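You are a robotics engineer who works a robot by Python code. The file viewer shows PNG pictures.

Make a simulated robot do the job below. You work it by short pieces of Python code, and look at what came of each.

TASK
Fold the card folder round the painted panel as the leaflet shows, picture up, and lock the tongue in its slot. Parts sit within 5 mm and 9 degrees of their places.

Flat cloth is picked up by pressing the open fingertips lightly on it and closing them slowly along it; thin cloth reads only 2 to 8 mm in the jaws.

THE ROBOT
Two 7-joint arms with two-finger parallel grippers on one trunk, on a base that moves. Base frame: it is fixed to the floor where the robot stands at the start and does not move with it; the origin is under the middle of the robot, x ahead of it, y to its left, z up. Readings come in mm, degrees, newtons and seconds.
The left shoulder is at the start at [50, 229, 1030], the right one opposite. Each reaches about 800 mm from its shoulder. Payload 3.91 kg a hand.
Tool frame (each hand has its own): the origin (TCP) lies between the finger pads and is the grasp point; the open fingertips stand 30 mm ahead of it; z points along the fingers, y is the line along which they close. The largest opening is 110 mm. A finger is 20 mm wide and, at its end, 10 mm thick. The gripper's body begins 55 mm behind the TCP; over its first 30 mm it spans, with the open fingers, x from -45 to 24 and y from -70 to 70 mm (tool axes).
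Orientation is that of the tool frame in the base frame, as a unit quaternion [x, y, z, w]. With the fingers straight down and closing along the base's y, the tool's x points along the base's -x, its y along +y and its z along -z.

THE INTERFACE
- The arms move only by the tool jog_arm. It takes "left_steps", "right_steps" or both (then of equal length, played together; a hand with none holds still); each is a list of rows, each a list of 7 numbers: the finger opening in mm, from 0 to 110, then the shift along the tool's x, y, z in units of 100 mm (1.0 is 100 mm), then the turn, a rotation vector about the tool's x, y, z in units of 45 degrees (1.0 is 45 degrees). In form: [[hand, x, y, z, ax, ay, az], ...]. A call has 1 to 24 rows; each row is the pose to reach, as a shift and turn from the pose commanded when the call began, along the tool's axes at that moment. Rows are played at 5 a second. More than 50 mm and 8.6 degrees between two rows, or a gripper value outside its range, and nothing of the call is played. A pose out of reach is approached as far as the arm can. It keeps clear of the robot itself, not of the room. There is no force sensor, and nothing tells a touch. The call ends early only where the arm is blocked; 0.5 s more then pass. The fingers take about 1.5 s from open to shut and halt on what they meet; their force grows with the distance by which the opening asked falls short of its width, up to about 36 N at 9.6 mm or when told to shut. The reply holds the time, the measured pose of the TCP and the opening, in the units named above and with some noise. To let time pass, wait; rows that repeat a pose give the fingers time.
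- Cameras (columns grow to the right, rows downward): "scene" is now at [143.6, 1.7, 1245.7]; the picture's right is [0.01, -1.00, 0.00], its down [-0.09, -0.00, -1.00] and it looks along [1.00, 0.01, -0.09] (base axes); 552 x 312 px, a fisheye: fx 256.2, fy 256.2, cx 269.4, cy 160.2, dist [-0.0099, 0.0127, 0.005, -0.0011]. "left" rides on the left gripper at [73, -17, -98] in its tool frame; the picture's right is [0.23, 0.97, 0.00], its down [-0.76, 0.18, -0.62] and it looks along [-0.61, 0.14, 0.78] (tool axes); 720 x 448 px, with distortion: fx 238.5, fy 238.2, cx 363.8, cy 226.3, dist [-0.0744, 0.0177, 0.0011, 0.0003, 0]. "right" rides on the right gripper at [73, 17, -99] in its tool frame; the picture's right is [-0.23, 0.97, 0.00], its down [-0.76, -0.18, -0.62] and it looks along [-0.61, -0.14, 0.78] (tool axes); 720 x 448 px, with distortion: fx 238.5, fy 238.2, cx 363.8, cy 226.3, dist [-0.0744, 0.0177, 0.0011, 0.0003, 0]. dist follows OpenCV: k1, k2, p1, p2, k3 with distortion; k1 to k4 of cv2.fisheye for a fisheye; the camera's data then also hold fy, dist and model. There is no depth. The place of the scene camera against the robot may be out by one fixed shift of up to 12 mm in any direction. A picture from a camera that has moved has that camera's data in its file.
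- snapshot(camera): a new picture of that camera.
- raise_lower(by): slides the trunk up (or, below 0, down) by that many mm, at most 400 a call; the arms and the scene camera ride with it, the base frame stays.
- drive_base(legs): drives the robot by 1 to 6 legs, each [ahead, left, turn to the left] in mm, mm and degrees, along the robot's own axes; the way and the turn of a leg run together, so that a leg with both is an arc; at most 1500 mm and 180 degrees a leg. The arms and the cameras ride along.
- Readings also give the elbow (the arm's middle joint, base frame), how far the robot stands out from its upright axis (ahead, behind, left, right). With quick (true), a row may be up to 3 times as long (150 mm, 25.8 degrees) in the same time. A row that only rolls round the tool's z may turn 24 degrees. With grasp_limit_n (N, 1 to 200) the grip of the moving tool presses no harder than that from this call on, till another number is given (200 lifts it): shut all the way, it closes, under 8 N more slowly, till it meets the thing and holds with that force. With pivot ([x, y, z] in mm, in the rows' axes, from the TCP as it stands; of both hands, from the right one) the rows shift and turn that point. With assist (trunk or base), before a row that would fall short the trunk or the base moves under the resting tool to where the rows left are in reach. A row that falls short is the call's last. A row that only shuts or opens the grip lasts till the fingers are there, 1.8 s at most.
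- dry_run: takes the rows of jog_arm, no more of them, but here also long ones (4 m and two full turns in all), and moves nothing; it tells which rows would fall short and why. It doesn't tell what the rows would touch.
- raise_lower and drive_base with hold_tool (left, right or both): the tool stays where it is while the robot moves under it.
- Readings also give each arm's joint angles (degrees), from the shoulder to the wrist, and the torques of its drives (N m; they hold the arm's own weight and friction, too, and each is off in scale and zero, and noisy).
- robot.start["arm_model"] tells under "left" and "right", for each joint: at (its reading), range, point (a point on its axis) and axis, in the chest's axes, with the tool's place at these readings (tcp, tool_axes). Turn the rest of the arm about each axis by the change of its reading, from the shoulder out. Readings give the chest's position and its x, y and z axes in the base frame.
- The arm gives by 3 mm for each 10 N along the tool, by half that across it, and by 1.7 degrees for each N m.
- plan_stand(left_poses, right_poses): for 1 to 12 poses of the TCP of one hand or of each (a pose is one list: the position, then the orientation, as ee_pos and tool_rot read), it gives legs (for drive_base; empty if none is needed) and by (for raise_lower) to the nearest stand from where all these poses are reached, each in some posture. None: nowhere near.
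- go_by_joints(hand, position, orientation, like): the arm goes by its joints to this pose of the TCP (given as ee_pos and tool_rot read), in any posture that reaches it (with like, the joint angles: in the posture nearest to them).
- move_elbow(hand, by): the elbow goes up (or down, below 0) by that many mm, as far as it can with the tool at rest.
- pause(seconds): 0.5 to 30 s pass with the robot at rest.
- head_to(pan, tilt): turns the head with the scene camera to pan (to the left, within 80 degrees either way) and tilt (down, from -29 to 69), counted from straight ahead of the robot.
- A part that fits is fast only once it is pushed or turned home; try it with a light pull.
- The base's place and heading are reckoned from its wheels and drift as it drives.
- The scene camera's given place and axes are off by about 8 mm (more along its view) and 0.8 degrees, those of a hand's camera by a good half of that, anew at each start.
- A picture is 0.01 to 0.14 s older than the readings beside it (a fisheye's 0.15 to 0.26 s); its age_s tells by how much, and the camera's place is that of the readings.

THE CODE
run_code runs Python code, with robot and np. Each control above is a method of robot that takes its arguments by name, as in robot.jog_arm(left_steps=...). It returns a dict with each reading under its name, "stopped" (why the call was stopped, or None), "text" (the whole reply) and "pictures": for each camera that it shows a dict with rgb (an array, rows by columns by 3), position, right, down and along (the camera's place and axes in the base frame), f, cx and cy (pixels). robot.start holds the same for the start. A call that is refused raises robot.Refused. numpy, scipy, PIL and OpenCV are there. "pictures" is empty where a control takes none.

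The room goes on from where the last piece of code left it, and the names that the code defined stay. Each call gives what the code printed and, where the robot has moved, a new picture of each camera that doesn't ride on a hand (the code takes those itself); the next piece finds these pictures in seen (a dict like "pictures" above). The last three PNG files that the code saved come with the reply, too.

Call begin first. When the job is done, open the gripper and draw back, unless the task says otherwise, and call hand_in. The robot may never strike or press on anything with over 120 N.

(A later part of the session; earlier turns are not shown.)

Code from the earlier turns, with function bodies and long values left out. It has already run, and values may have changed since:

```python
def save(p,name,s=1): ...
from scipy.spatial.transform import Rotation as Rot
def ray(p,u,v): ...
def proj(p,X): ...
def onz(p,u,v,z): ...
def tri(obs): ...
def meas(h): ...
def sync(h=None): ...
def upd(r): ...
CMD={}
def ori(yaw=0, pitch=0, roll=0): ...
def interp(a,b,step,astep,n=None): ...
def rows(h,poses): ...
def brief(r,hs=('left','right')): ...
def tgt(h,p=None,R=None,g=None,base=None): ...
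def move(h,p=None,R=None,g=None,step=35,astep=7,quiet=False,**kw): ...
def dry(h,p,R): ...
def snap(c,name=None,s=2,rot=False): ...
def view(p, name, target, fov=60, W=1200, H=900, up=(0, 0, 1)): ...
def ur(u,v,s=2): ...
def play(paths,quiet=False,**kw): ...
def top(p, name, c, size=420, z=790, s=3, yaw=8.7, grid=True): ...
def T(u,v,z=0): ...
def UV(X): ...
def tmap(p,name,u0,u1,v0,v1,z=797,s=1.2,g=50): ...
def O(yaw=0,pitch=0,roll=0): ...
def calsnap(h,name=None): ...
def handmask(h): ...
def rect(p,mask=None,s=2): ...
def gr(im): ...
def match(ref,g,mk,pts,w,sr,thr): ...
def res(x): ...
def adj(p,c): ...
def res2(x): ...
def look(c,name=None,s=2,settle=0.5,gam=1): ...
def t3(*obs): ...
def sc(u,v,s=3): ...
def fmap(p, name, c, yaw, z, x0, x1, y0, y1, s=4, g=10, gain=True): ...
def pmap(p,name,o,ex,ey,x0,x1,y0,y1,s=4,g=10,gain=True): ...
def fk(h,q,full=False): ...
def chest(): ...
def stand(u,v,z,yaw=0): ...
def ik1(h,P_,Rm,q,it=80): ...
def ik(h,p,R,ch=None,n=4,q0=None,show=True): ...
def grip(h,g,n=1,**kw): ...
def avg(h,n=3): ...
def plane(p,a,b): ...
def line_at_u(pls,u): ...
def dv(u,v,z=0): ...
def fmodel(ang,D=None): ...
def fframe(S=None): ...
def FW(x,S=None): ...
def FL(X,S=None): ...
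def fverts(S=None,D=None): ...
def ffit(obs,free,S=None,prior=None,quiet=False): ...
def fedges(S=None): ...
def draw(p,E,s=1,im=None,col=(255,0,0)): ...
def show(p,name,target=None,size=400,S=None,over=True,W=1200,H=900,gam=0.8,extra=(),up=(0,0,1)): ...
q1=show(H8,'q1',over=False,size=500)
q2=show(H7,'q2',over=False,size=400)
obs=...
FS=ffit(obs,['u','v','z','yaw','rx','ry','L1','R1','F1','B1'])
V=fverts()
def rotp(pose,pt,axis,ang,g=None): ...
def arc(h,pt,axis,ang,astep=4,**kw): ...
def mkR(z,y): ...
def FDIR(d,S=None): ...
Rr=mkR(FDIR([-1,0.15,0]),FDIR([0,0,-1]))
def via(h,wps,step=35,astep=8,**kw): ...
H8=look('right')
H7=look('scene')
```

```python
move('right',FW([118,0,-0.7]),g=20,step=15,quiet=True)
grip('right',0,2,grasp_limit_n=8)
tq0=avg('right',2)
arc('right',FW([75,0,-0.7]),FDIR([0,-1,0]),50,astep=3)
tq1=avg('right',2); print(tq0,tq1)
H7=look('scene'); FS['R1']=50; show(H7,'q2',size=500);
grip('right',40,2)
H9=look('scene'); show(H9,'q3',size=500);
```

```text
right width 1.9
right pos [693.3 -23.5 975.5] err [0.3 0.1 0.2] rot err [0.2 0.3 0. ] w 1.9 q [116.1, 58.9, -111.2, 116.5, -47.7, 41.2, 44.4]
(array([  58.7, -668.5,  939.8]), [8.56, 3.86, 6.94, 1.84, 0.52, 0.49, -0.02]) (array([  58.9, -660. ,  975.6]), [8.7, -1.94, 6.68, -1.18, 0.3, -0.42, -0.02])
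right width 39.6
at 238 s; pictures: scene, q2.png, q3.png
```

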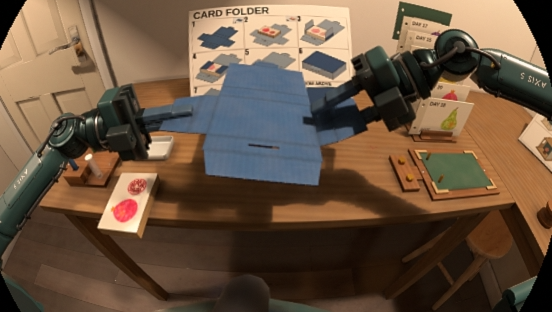

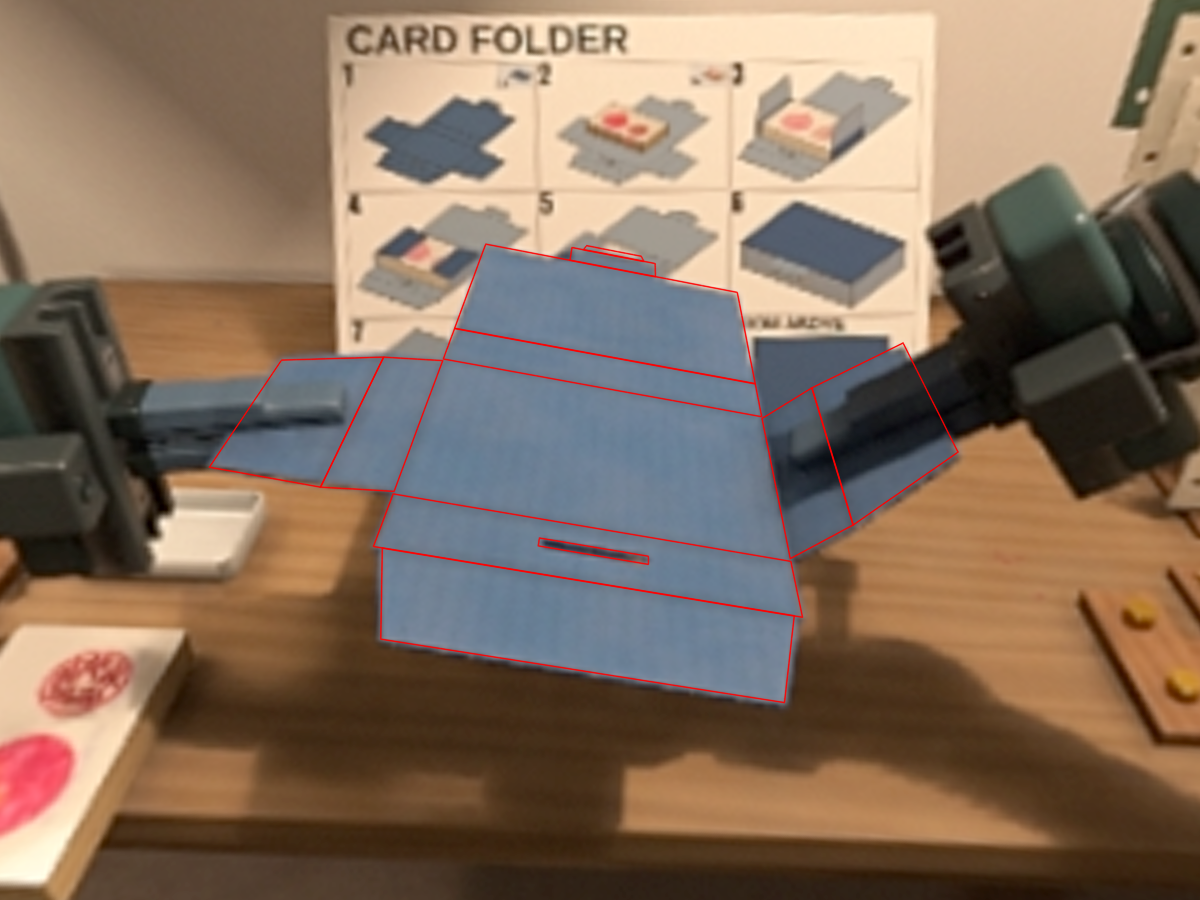

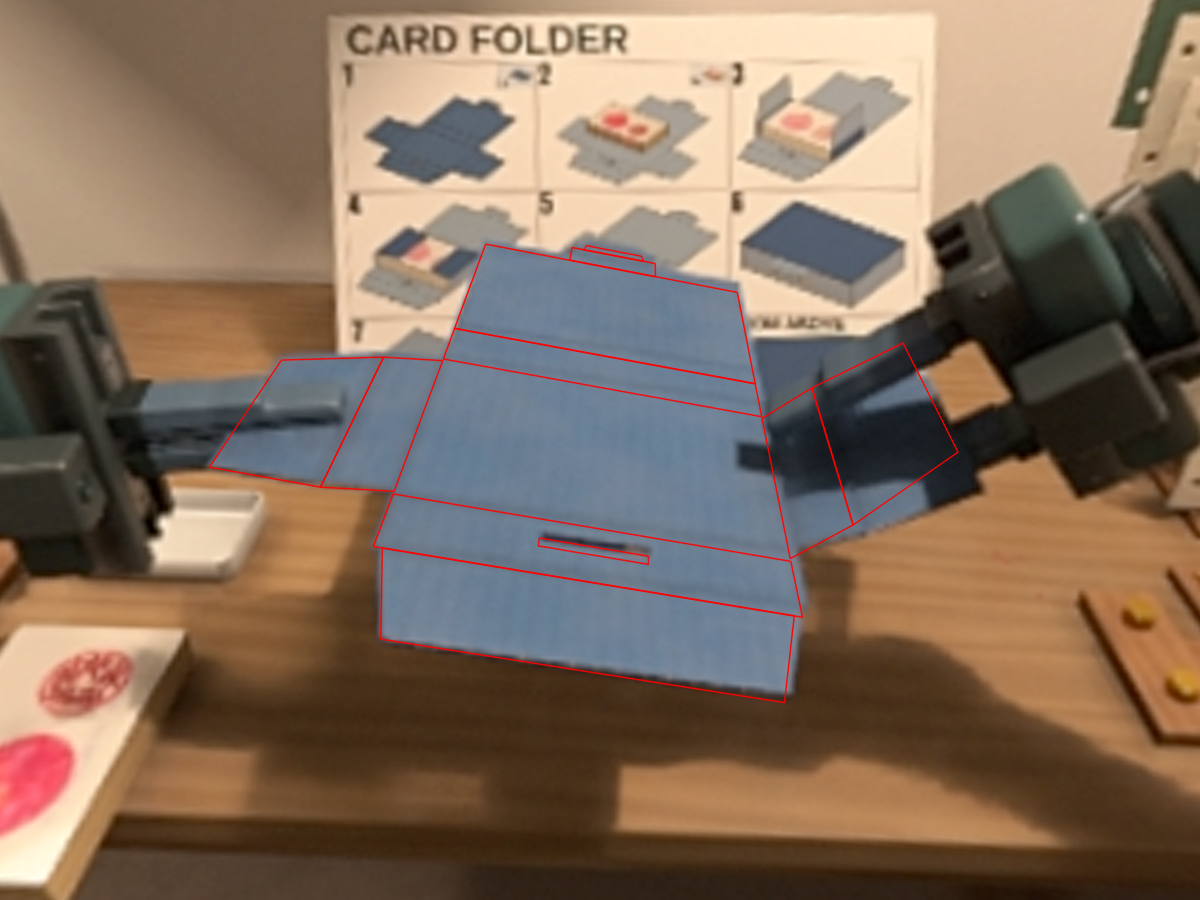

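```python
CMD['right'][2]=60
arc('right',FW([75,0,-0.7]),FDIR([0,-1,0]),-25,astep=4,quiet=True)
move('right',CMD['right'][0]-CMD['right'][1].apply([0,0,75]),step=20)
H8=look('right'); H7=look('scene'); FS['R1']=25
q1=show(H8,'q1',FW([120,0,0]),size=250); q2=show(H7,'q2',size=500);
```

```text
right pos [ 694.  -105.7  976. ] err [ 0.2 -1.1 -1.3] rot err [-0.2  0.1  0.3] w 59.6 q [89.1, 77.7, -92.3, 113.4, -18.8, 46.8, 8.5]
at 242 s; pictures: scene, q1.png, q2.png
```

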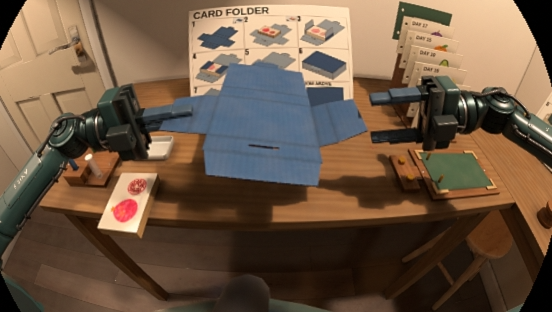

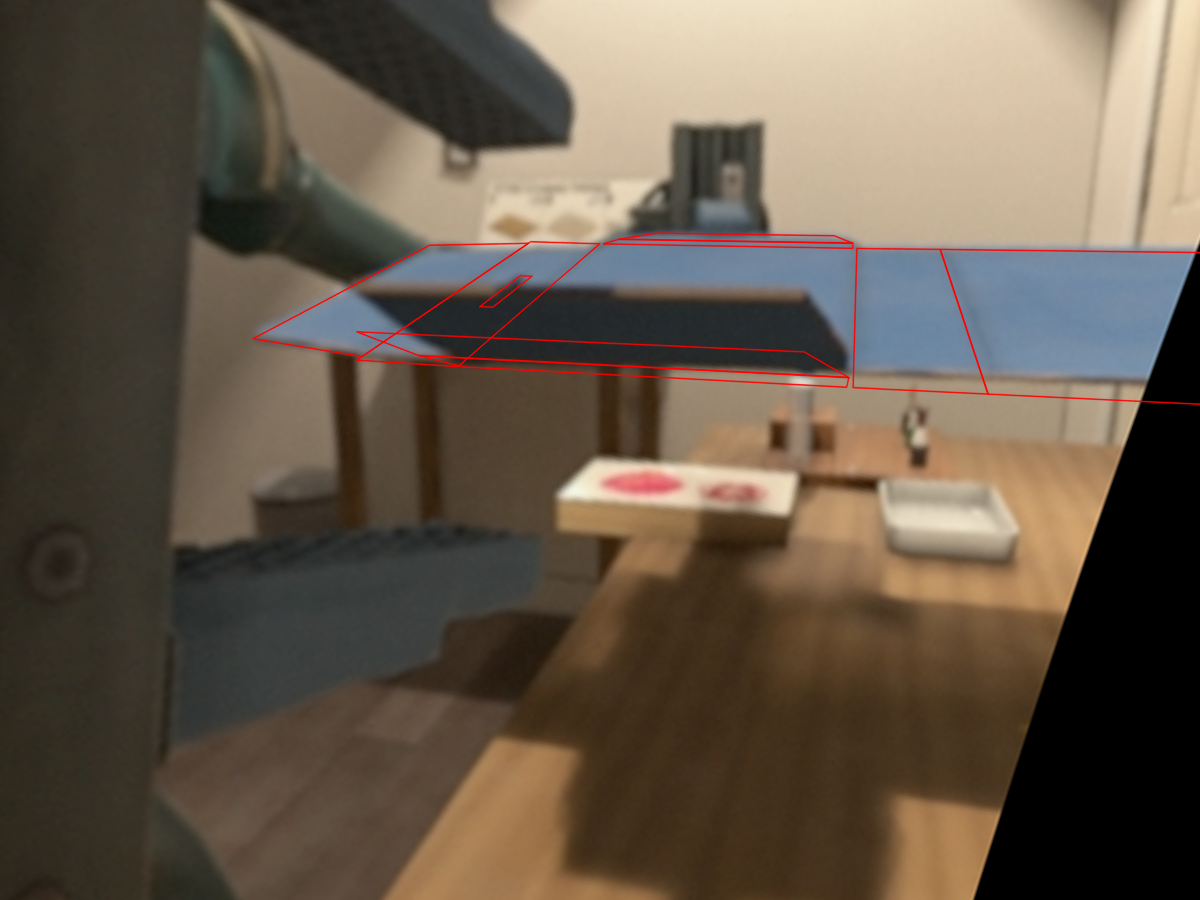

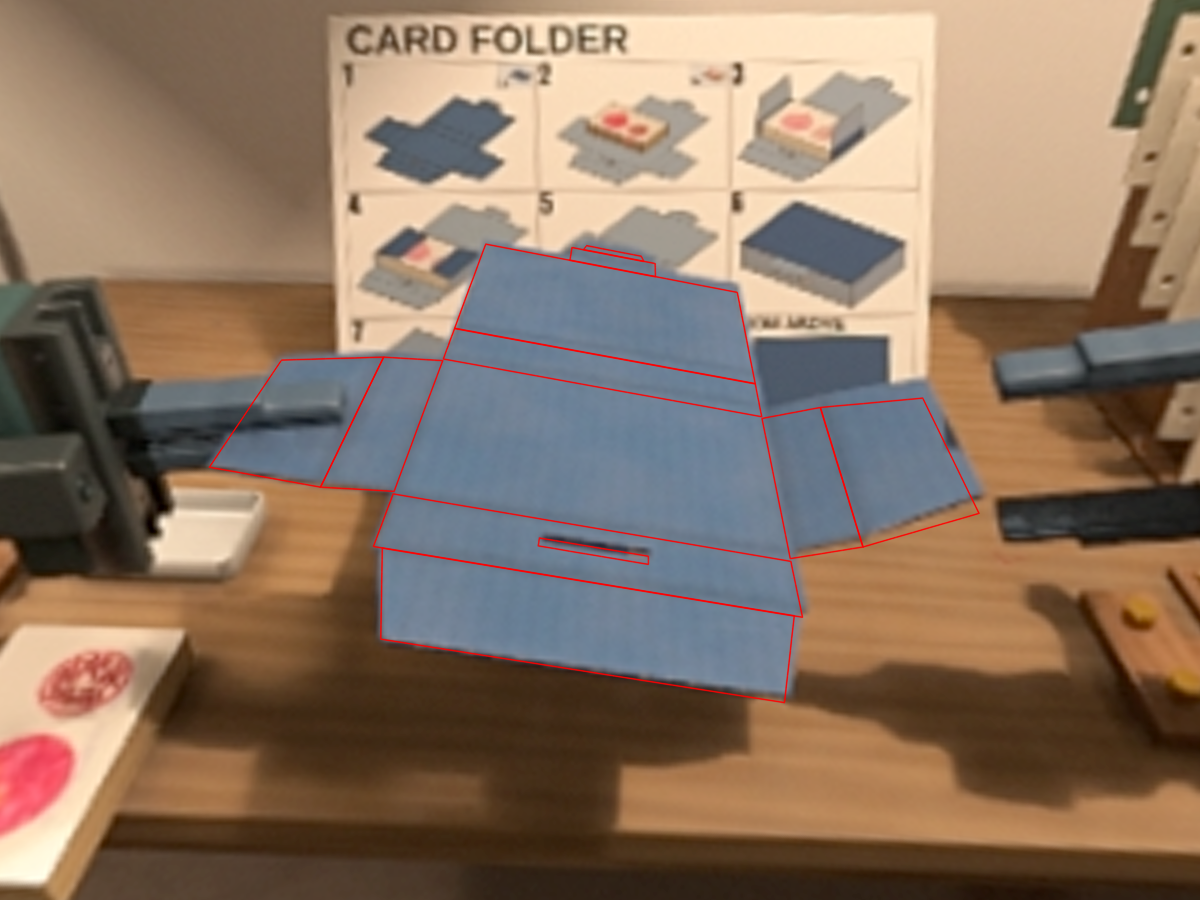

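```python
obs=[(q1,'R2b+',(806,291)),(q1,'R2b-',(360,289)),(q1,'B1a+',(855,369)),(q1,'F2b+',(252,330)),
(q2,'R2b-',(984,497)),(q2,'R2b+',(929,379)),(q2,'F2b+',(793,695)),(q2,'F2b-',(380,637)),(q2,'B2b+',(738,283)),(q2,'B2b-',(486,243)),(q2,'L2b-',(208,466))]
FS=ffit(obs,['u','v','z','yaw','rx','ry','L1','R1'])
Rr=mkR(FDIR([-1,0.1,0]),FDIR([0,0,-1]))
via('right',[(FW([200,60,10]),Rr,40),(FW([160,135,-0.7]),Rr,30),(FW([82,140,-0.7]),Rr,30)],step=20)
H8=look('right'); H7=look('scene')
q1=show(H8,'q1',FW([60,140,0]),size=250); q2=show(H7,'q2',size=500);
```

```text
{'u': 59.3, 'v': -553.7, 'z': 964.9, 'yaw': -0.3, 'rx': -0.1, 'ry': 9.3, 'L1': -6.7, 'R1': 27.6} res [4.5 5.7 0.2 0.9 2.7 3.9 6.5 1.7 1.3 3.2 1.3]
right pos [826.2  23.9 949.6] err [-1.5  1.7 -1.3] rot err [-0.   0.3  0.1] w 29.7 q [75.8, 40.1, -88.8, 73.2, 11.8, 54.0, -19.4]
at 246 s; pictures: scene, q1.png, q2.png
```

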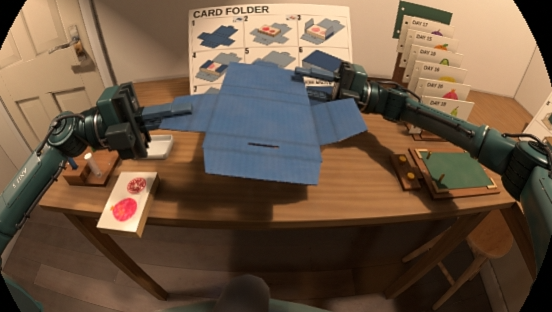

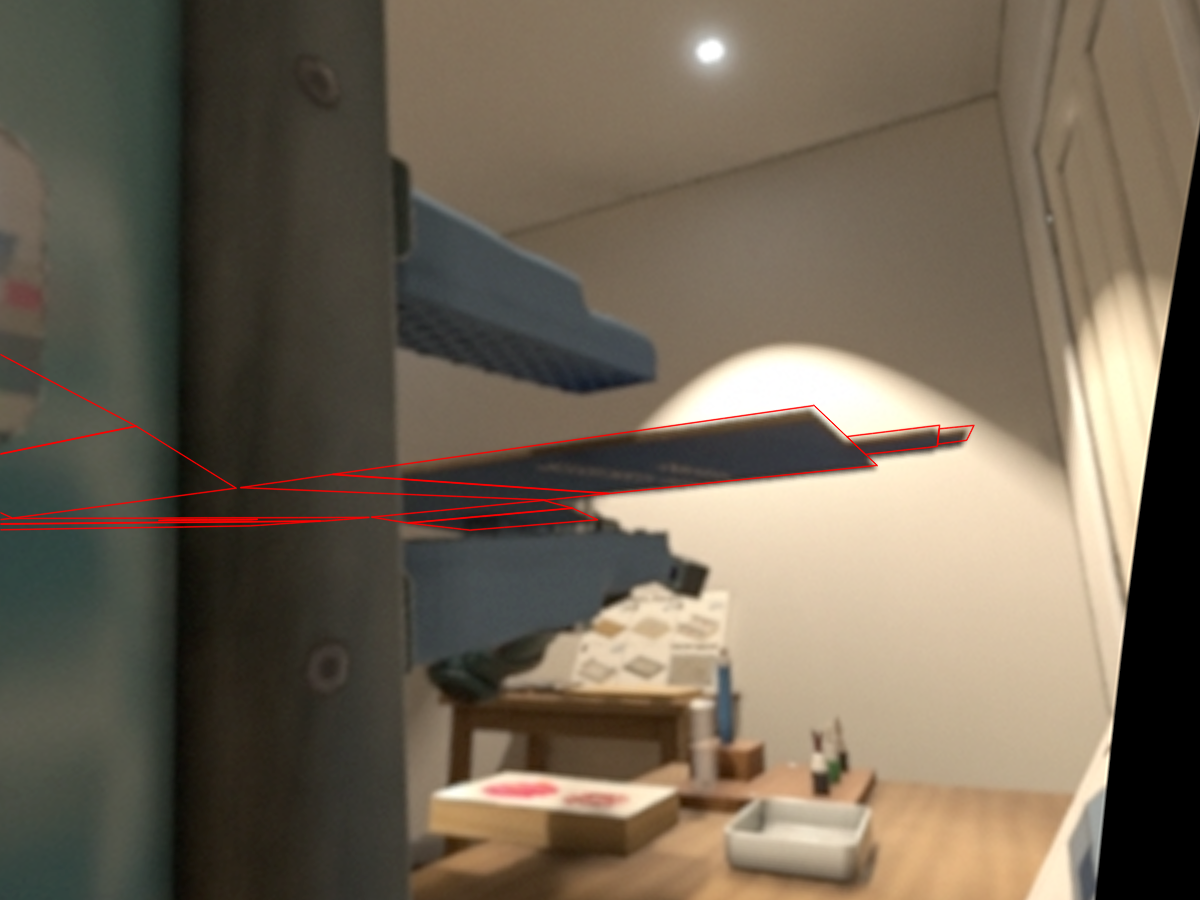

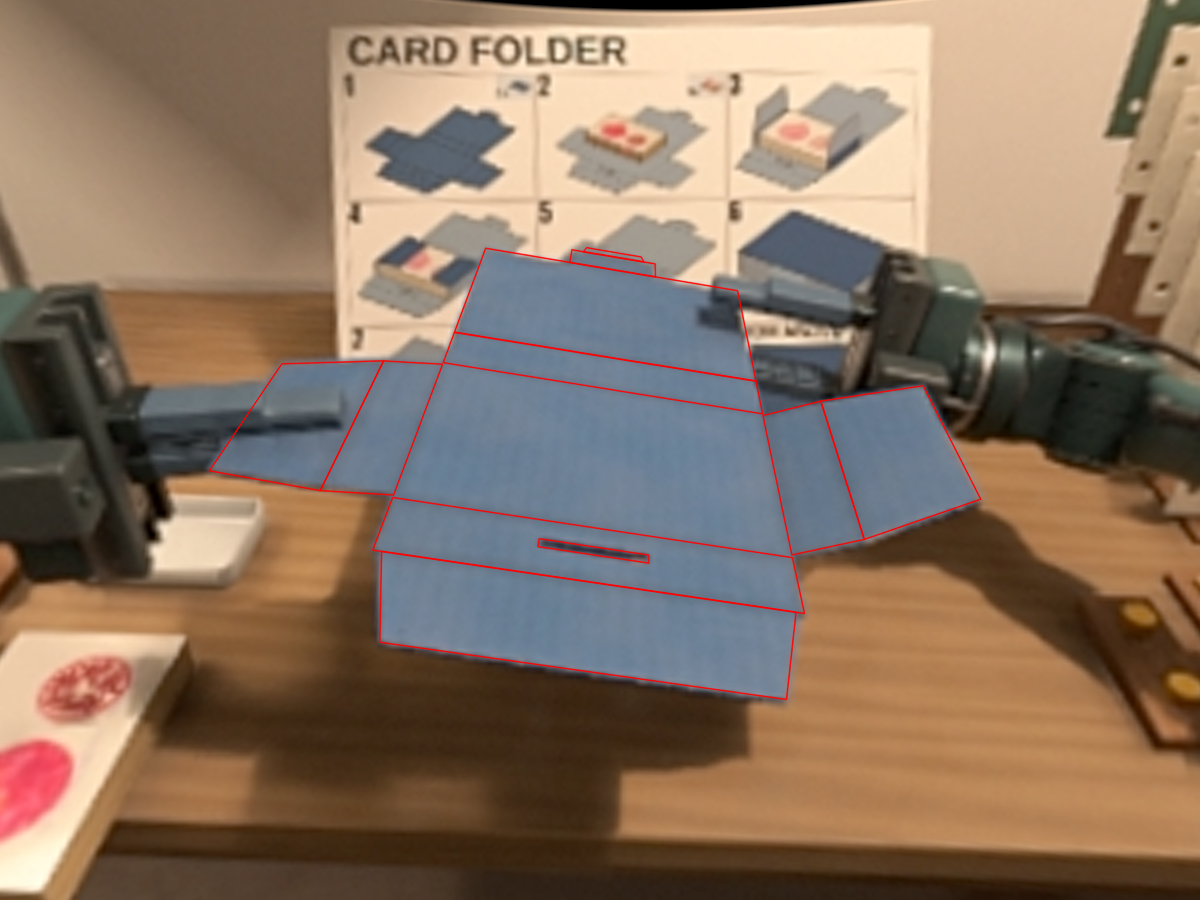

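```python
grip('right',0,2,grasp_limit_n=8)
arc('right',FW([0,50.5,-0.7]),FDIR([1,0,0]),48,astep=2.5)
H7=look('scene'); FS['B1']=48; show(H7,'q2',size=500);
arc('right',FW([0,50.5,-0.7]),FDIR([1,0,0]),-20,astep=3,quiet=True)
grip('right',40,2)
move('right',CMD['right'][0]-CMD['right'][1].apply([0,0,60]),step=20)
H8=look('right'); H7=look('scene'); FS['B1']=28
q1=show(H8,'q1',FW([60,140,40]),size=250); q3=show(H7,'q3',size=500);
```

```text
right width 1.6
right pos [ 800.     7.2 1014.5] err [-0.  -0.1 -2. ] rot err [-0.1  0.3 -0.2] w 1.6 q [72.5, 45.7, -75.7, 83.4, 5.1, 50.9, -57.8]
right width 40.3
right pos [822.3 -43.2 977.2] err [ 0.6  1.4 -2.8] rot err [0.1 0.5 0.2] w 40.3 q [72.6, 48.4, -81.2, 75.6, 8.0, 60.5, -41.8]
at 258 s; pictures: scene, q2.png, q1.png, q3.png
```

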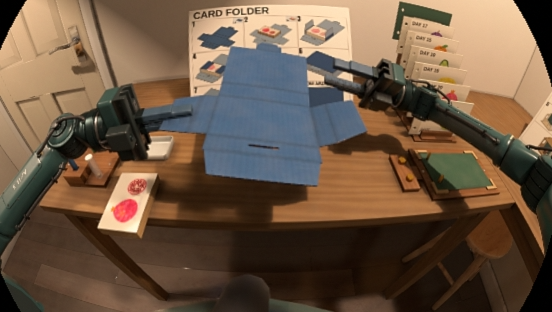

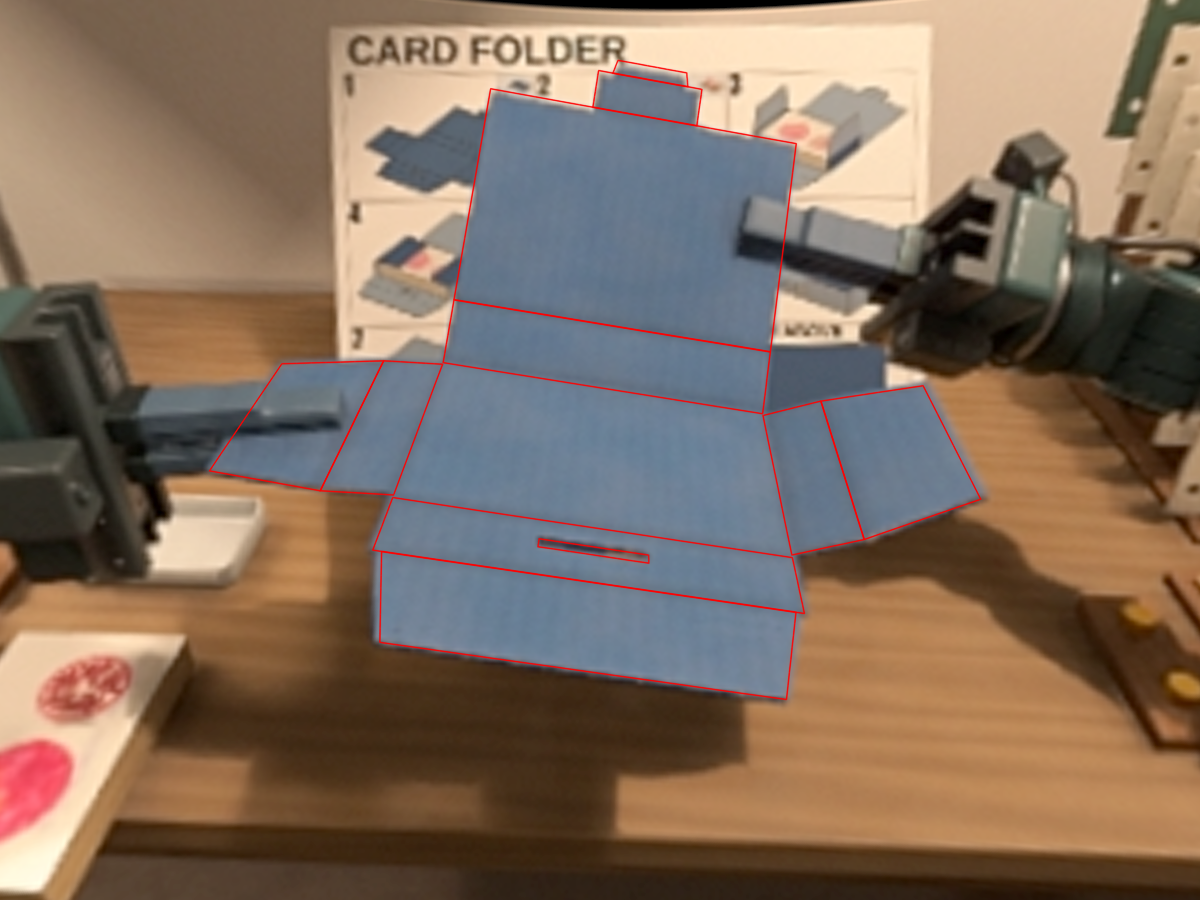

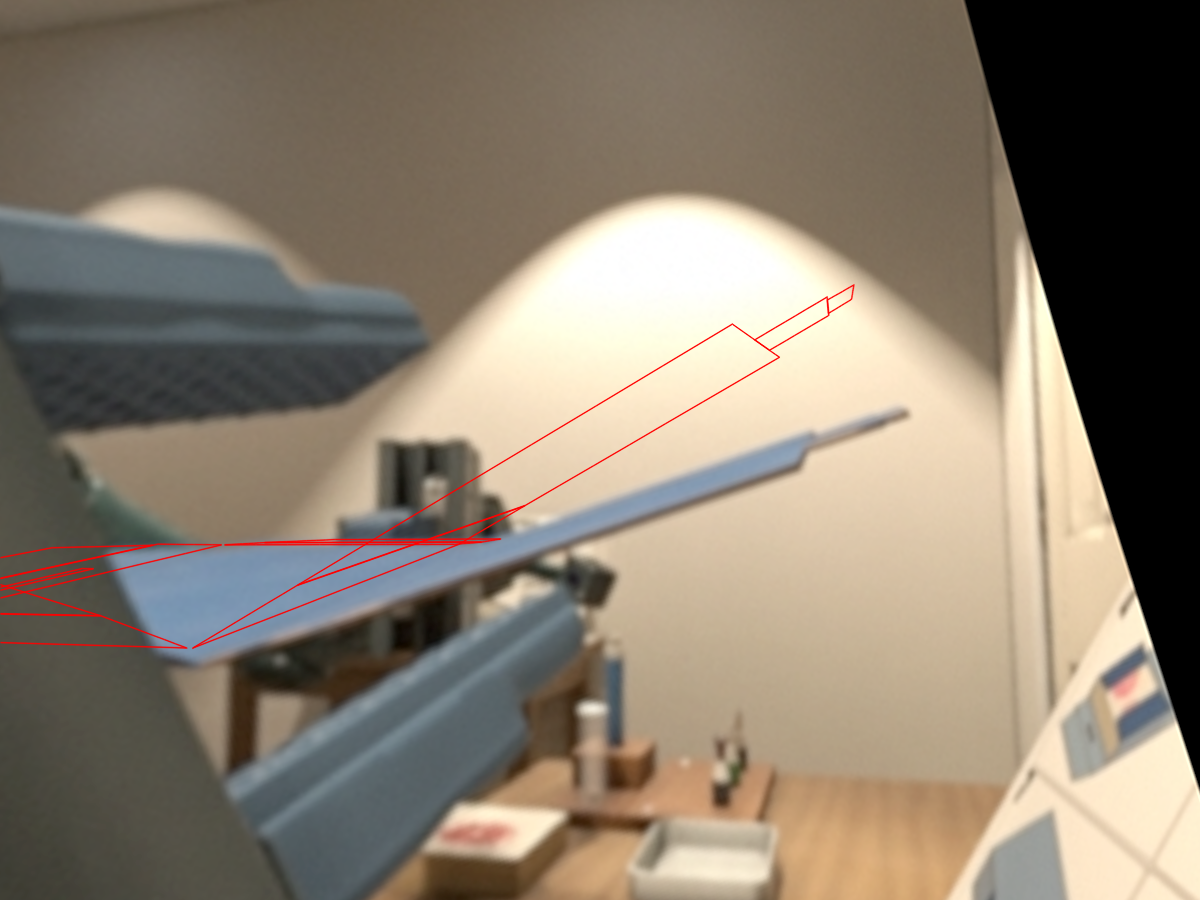

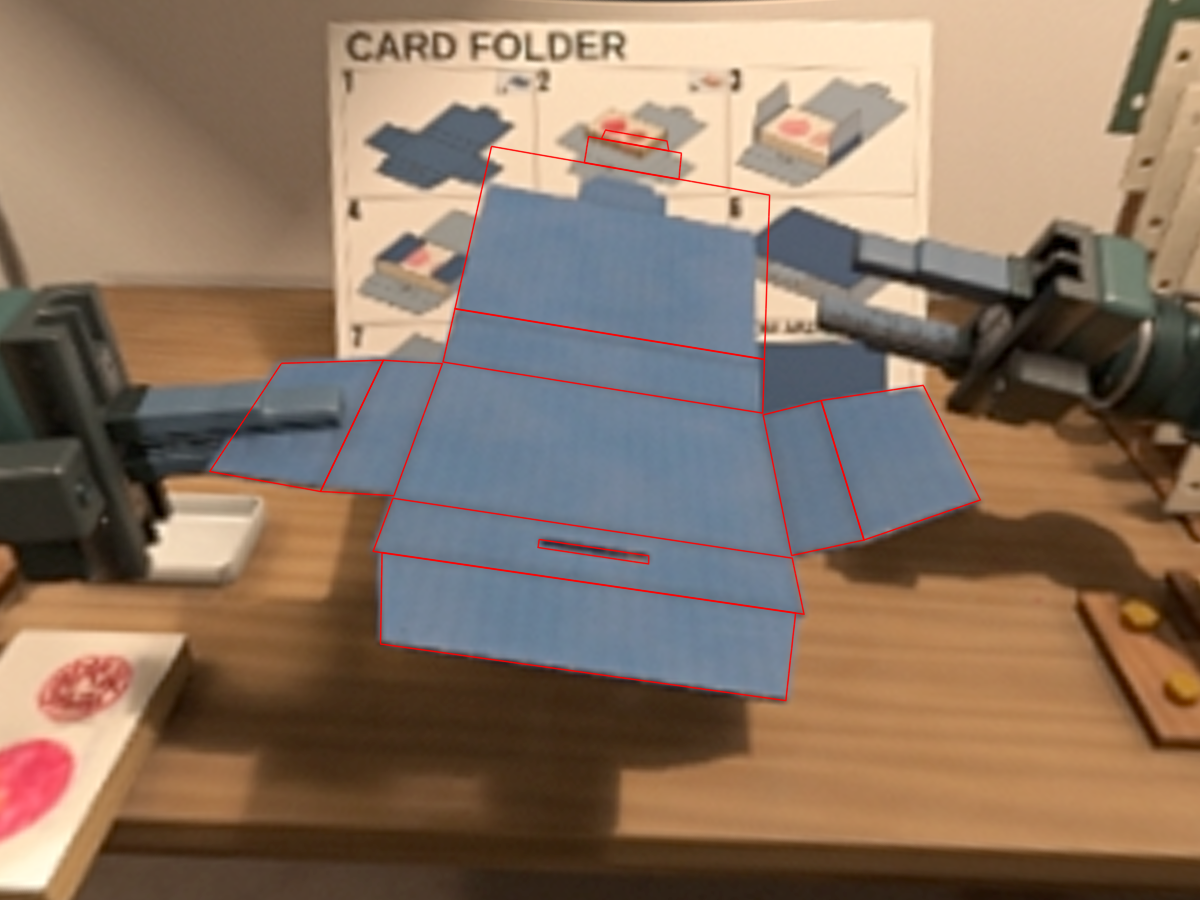

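```python
obs=[(q3,'R2b-',(981,499)),(q3,'R2b+',(925,386)),(q3,'F2b+',(787,700)),(q3,'F2b-',(380,644)),(q3,'B2b+',(757,234)),(q3,'B2b-',(488,182)),(q3,'L2b-',(208,470)),(q1,'B1a+',(203,662)),(q1,'B2b+',(797,462)),(q1,'B2b-',(764,448))][:-1]
FS=ffit(obs,['u','v','z','yaw','ry','L1','R1','B1'])
CMD['right'][2]=0
via('right',[(T(150,-760,1040),O(90,60,270)),(T(60,-720,1060),O(90,30,270))],quiet=True)
# left tool pose relative to the flat flap (flap frame = base frame when L1=L2=0)
pL,RL=meas('left')
FSt=dict(u=52,v=-555,z=801.5,yaw=0,rx=0,ry=0)
tcpl=np.array([-75-27-44+12.2,-8.0,-0.75])
V=fverts(); print('check',np.linalg.norm(pL-(V['L1a-']+V['L1a+'])/2),UV(pL),UV((V['L1a-']+V['L1a+'])/2))
def leftpose(ang,h):
    P0=[FW(tcpl,FSt),O(-79.7,90,90),0]
    p=rotp(P0,FW([-75,0,-0.75],FSt),FDIR([0,1,0],FSt),ang); p[0]=p[0]+[0,0,h]; return p
print(UV(leftpose(0,0)[0]),UV(leftpose(30,0)[0]))
p=leftpose(22,110); move('left',p[0],p[1],step=12,astep=3,quiet=True)
p=leftpose(28,60); move('left',p[0],p[1],step=6,astep=2,quiet=True)
p=leftpose(42,8); move('left',p[0],p[1],step=4,astep=2)
H7=look('scene'); FS.update(FSt); FS['L1']=42; show(H7,'q2',size=500);
```

```text
{'u': 60.2, 'v': -553.6, 'z': 963.3, 'yaw': 0.2, 'ry': 10.3, 'L1': -6.9, 'R1': 29.7, 'B1': 17.6} res [5.1 6.7 2.5 4.4 4.2 0.4 1.6 3.1 0.4]
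check 59.10757699919469 [  49.9 -421.6  979.5] [  59.9 -479.8  976.8]
[  44.  -421.2  800.8] [  44.  -429.1  830.1]
left pos [644.  194.7 847.8] err [-0.5 -0.7 -0.3] rot err [ 0.1 -0.2  0. ] w 1.1 q [49.8, 59.1, -56.0, 120.7, -87.5, 53.2, 53.5]
at 268 s; pictures: scene, q2.png
```

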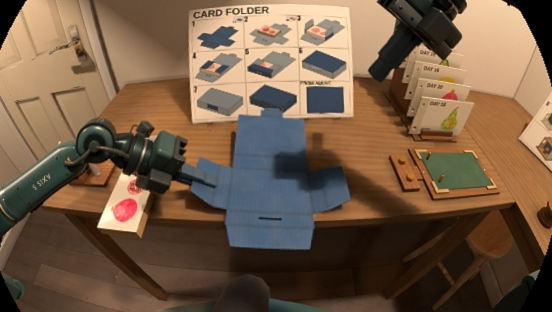

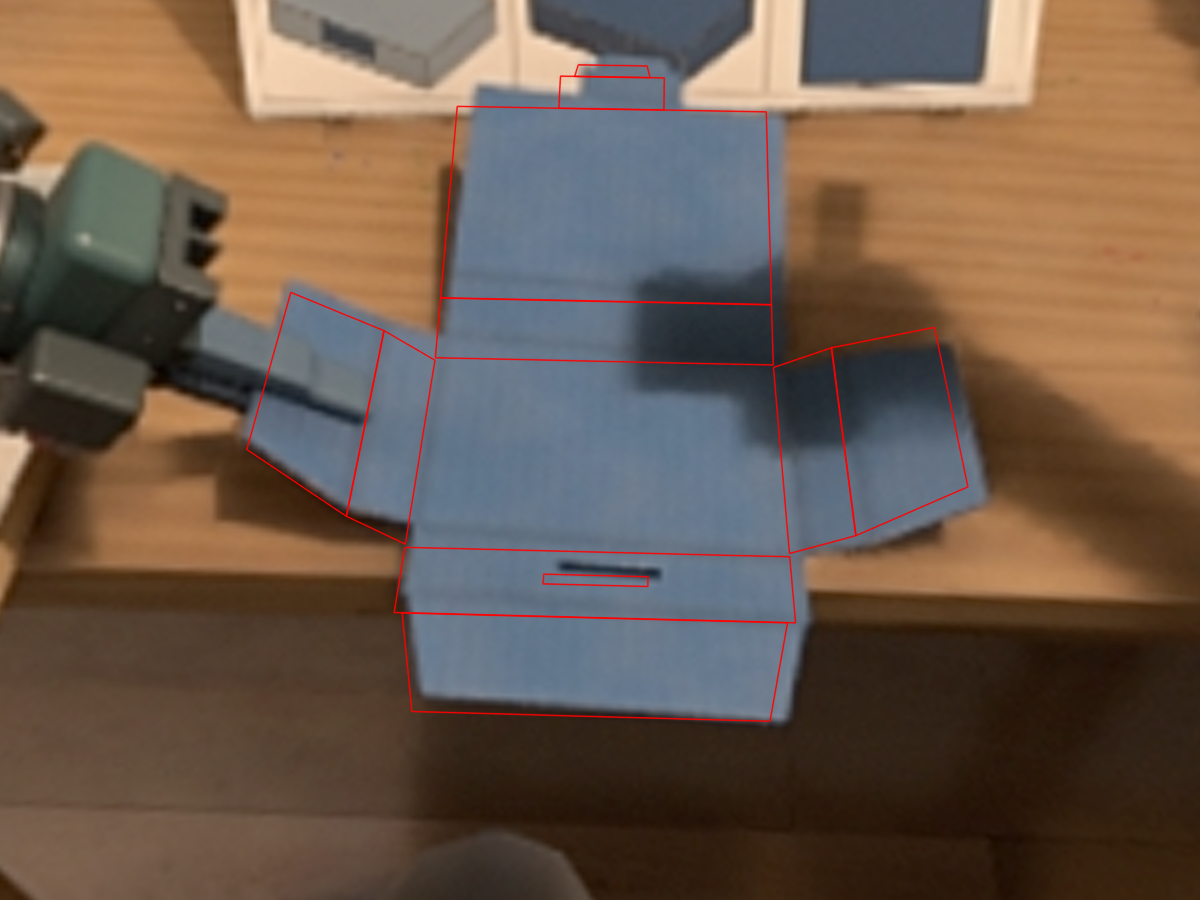

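```python
def support(R,d,g=0):
    # point of the fingertips furthest along world direction d, relative to the TCP
    t=R.inv().apply(d); s=lambda a:(np.sign(a) if abs(a)>0.03 else 0)
    return R.apply([10*s(t[0]),(g/2+9.3)*s(t[1]),29.5])
def tipat(X,R,d=(0,0,-1),g=0): return np.array(X)-support(R,np.array(d,float),g)
p=leftpose(50,2); move('left',p[0],p[1],step=4,astep=2,quiet=True)
Rp=O(90,25,270)
move('right',tipat(FW([-18,0,60]),Rp),Rp,g=0,quiet=True)
move('right',tipat(FW([-18,0,14]),Rp),step=12,quiet=True)
for x,z in [(-20,9),(-22,5),(-24,2),(-25,0.5),(-25,-0.7)]:
    r=move('right',tipat(FW([x,0,z]),Rp),quiet=True); print(z,FL(meas('right')[0]+support(meas('right')[1],[0,0,-1])),r['right_joint torques'],r['left_joint torques'])
H7=look('scene'); FS['L1']=50; show(H7,'q2',size=400); H8=look('right'); show(H8,'q1',FW([-60,0,0]),size=200);
```

```text
9 [-21.3  -1.6   8.4] [11.71, 1.28, 6.13, -1.53, -0.03, -0.56, -0.02] [10.03, 1.92, 5.19, 0.28, 0.24, -0.78, -0.12]
5 [-23.1  -1.5   5.7] [10.73, 0.57, 5.27, -1.71, -0.08, -0.3, -0.02] [10.37, 1.37, 5.9, 0.39, 0.34, -0.91, -0.11]
2 [-26.3  -2.    2.3] [10.21, 0.24, 4.56, -1.77, -0.28, -0.34, -0.02] [10.83, 1.74, 6.17, 1.02, 0.58, -0.99, -0.03]
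0.5 [-26.4  -1.2   2. ] [10.07, 0.22, 4.37, -1.56, -0.14, -0.04, -0.03] [10.7, 1.89, 6.6, 1.03, 0.7, -1.02, -0.12]
-0.7 [-26.9  -1.2   1.5] [9.65, 0.24, 4.05, -1.73, -0.23, -0.08, -0.05] [11.32, 1.41, 6.5, 0.5, 0.59, -1.06, -0.13]
at 276 s; pictures: scene, q2.png, q1.png
```

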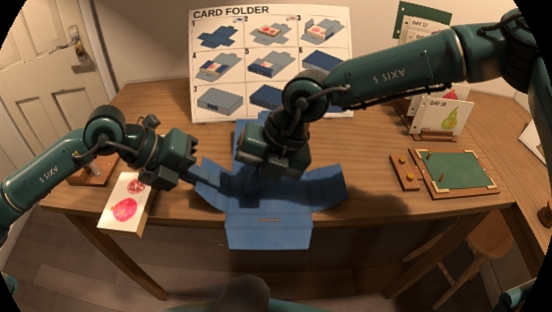

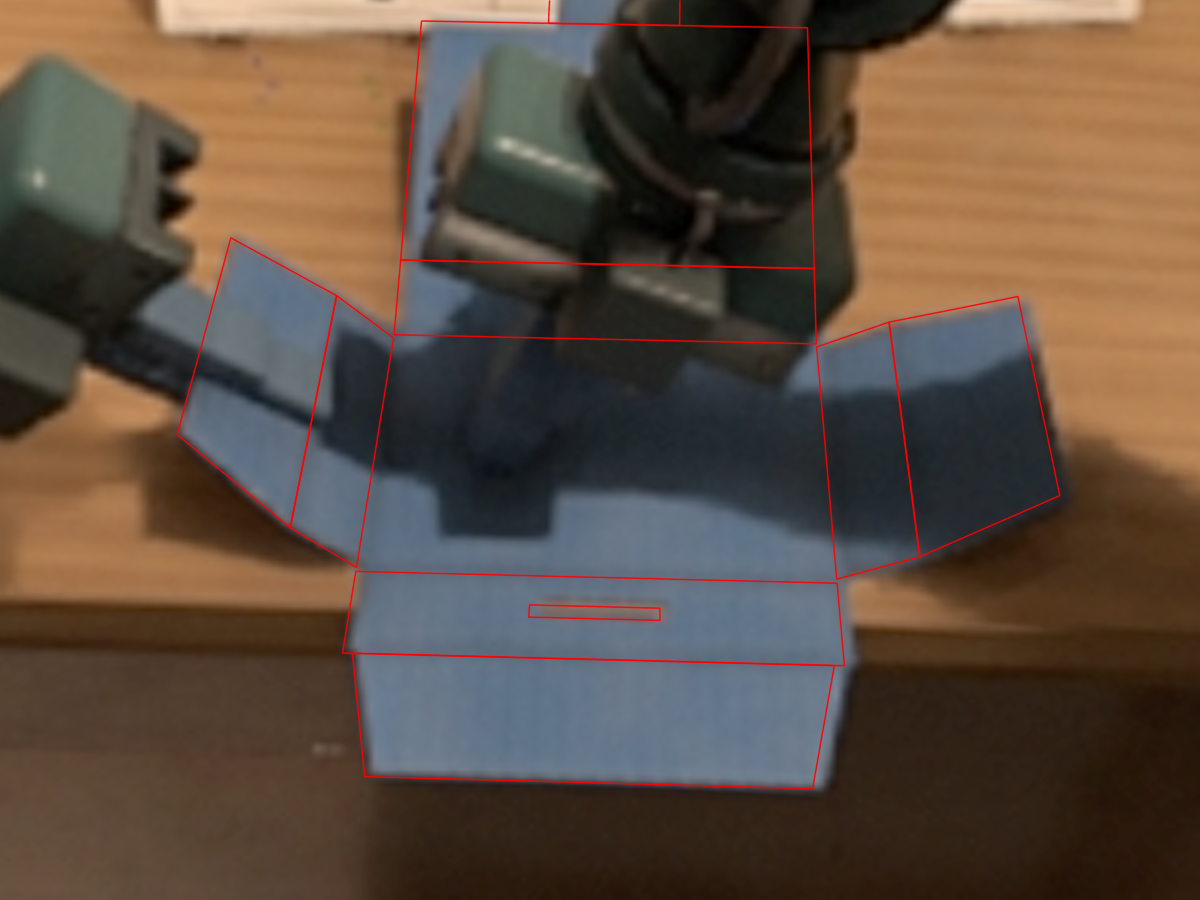

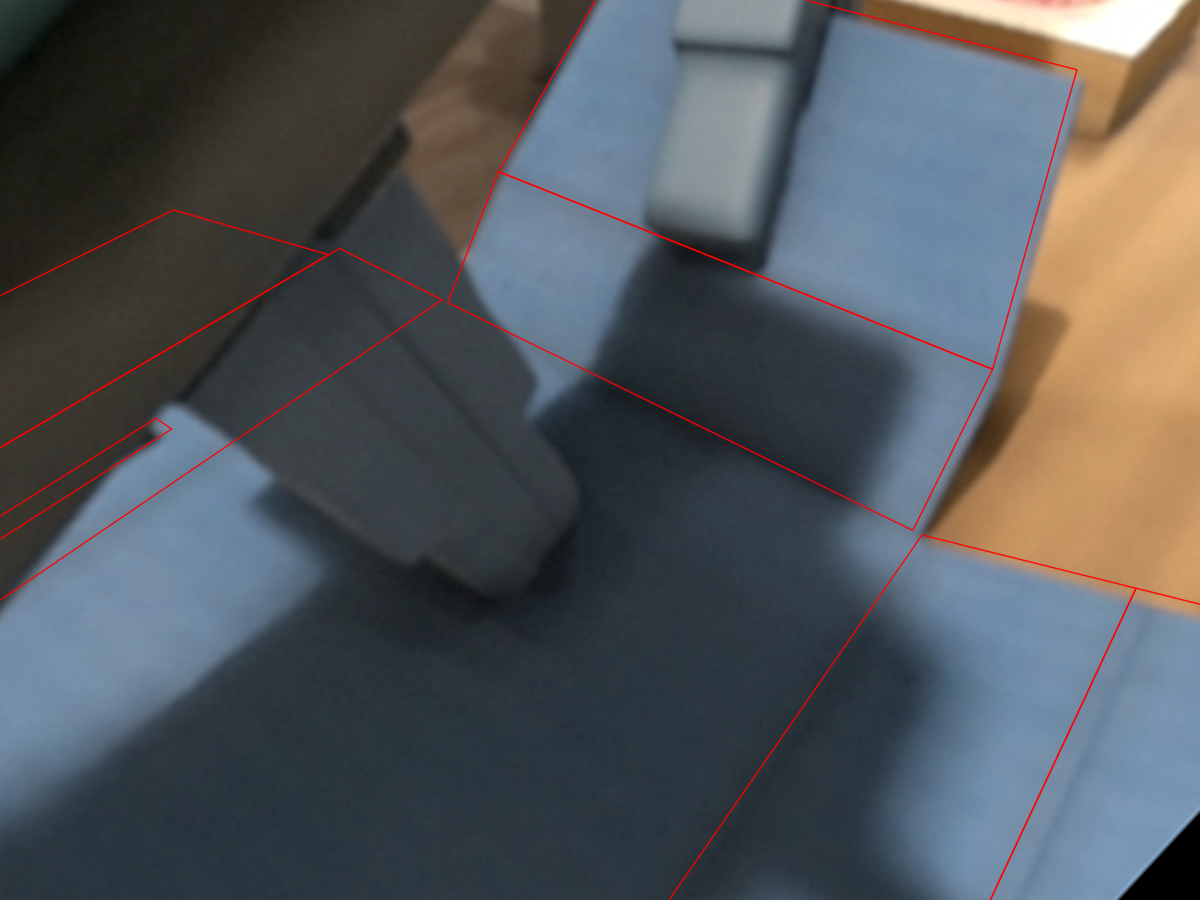

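```python
r=move('right',tipat(FW([-25,0,-2.2]),Rp),quiet=True)
for a in (53,56,58):
    p=leftpose(a,1); r=move('left',p[0],p[1],quiet=True)
print(FL(meas('right')[0]+support(meas('right')[1],[0,0,-1])),r['right_joint torques'],r['left_joint torques'])
robot.pause(seconds=2)
p=leftpose(38,1); move('left',p[0],p[1],step=3,astep=3,quiet=True)
grip('left',16,2)
move('left',CMD['left'][0]-CMD['left'][1].apply([0,0,60]),step=12,quiet=True)
move('right',CMD['right'][0]+[0,0,60],step=12,quiet=True)
move('right',T(60,-720,1000),O(90,30,270),quiet=True)
H7=look('scene'); FS['L1']=33; q2=show(H7,'q2',size=400); H8=look('right'); q1=show(H8,'q1',size=400);
```

```text
[-26.5  -0.4   0. ] [9.87, 0.62, 3.57, -1.42, -0.2, 0.25, -0.09] [11.37, 1.45, 6.19, 0.56, 0.19, -1.12, -0.1]
left width 15.9
at 290 s; pictures: scene, q2.png, q1.png
```

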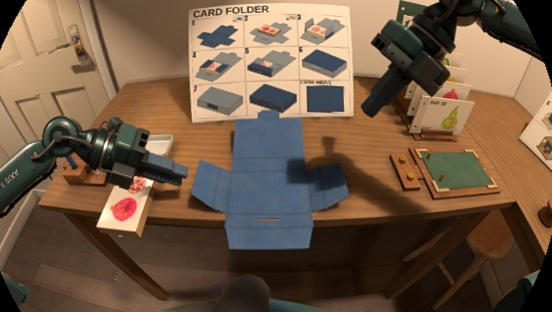

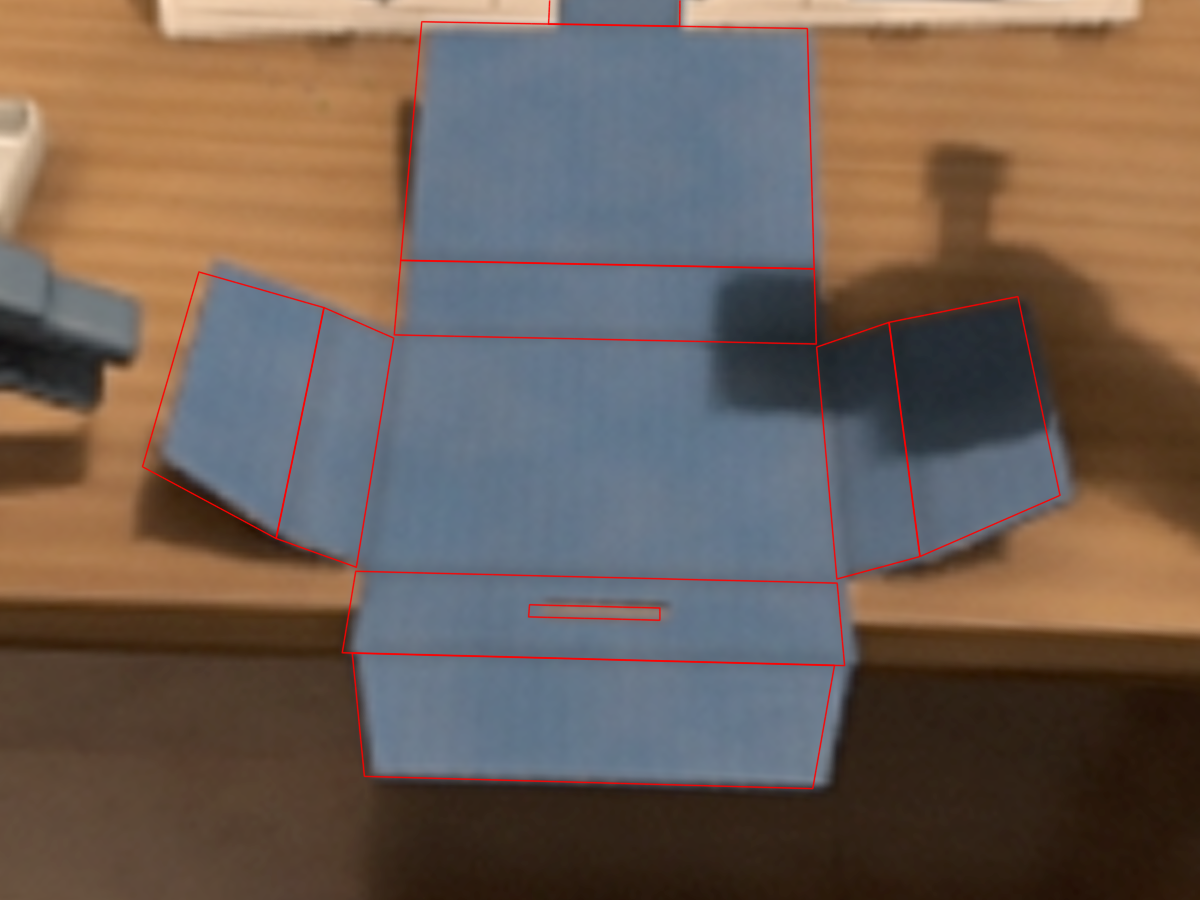

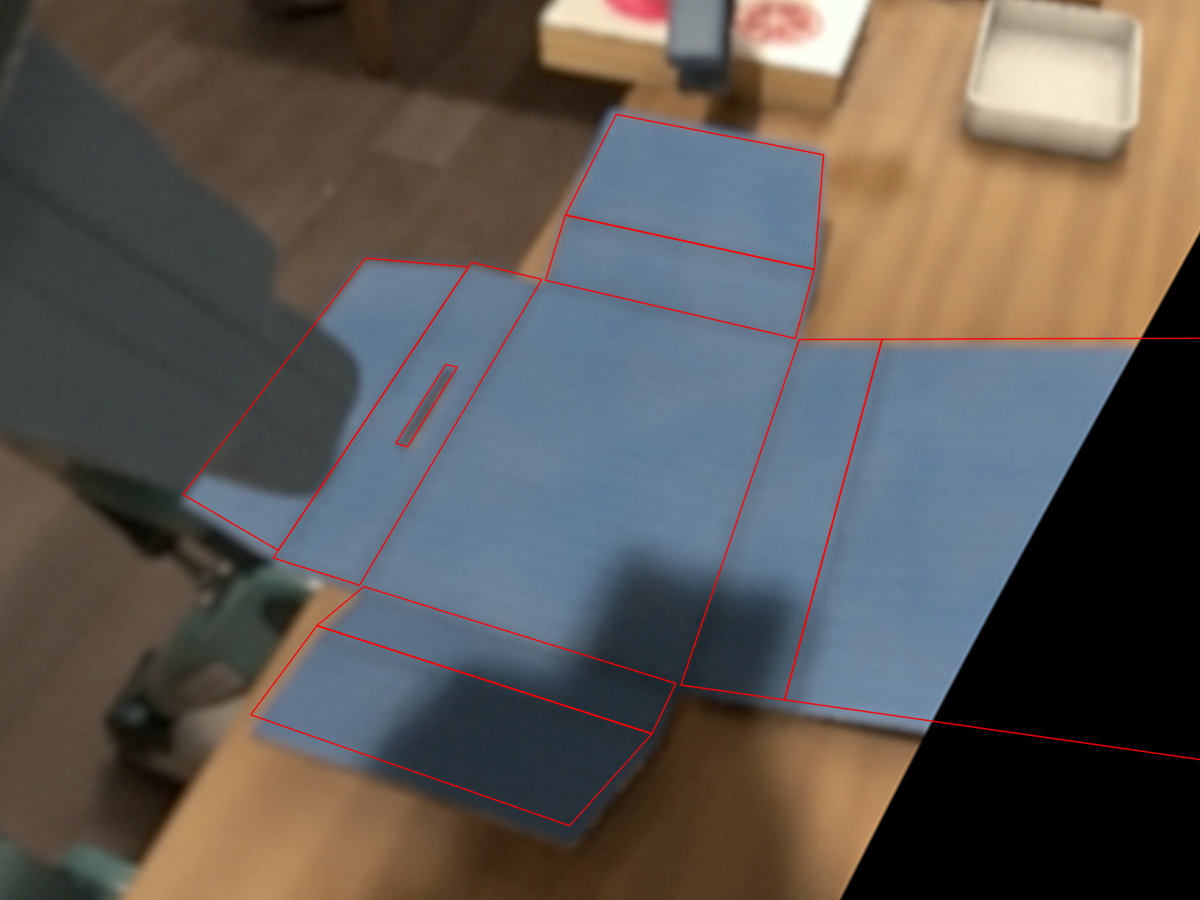

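```python
move('left',T(40,-330,1000),O(-90,30,90),g=110,quiet=True)
move('left',T(20,-330,960),O(180,0),quiet=True)
K1=look('left','k1')
move('left',T(50,-500,950),O(120,0),quiet=True)
K2=look('left','k2')
move('left',T(13,-284,900),O(180,0))
K3=look('left','k3')
```

```text
left pos [592.8 341.4 900.5] err [2.  0.2 0.5] rot err [ 0.1  0.  -0.1] w 109.4 q [94.5, 65.3, -85.4, 120.1, -84.0, 96.8, 55.3]
at 299 s; pictures: scene, k1.png, k2.png, k3.png
```

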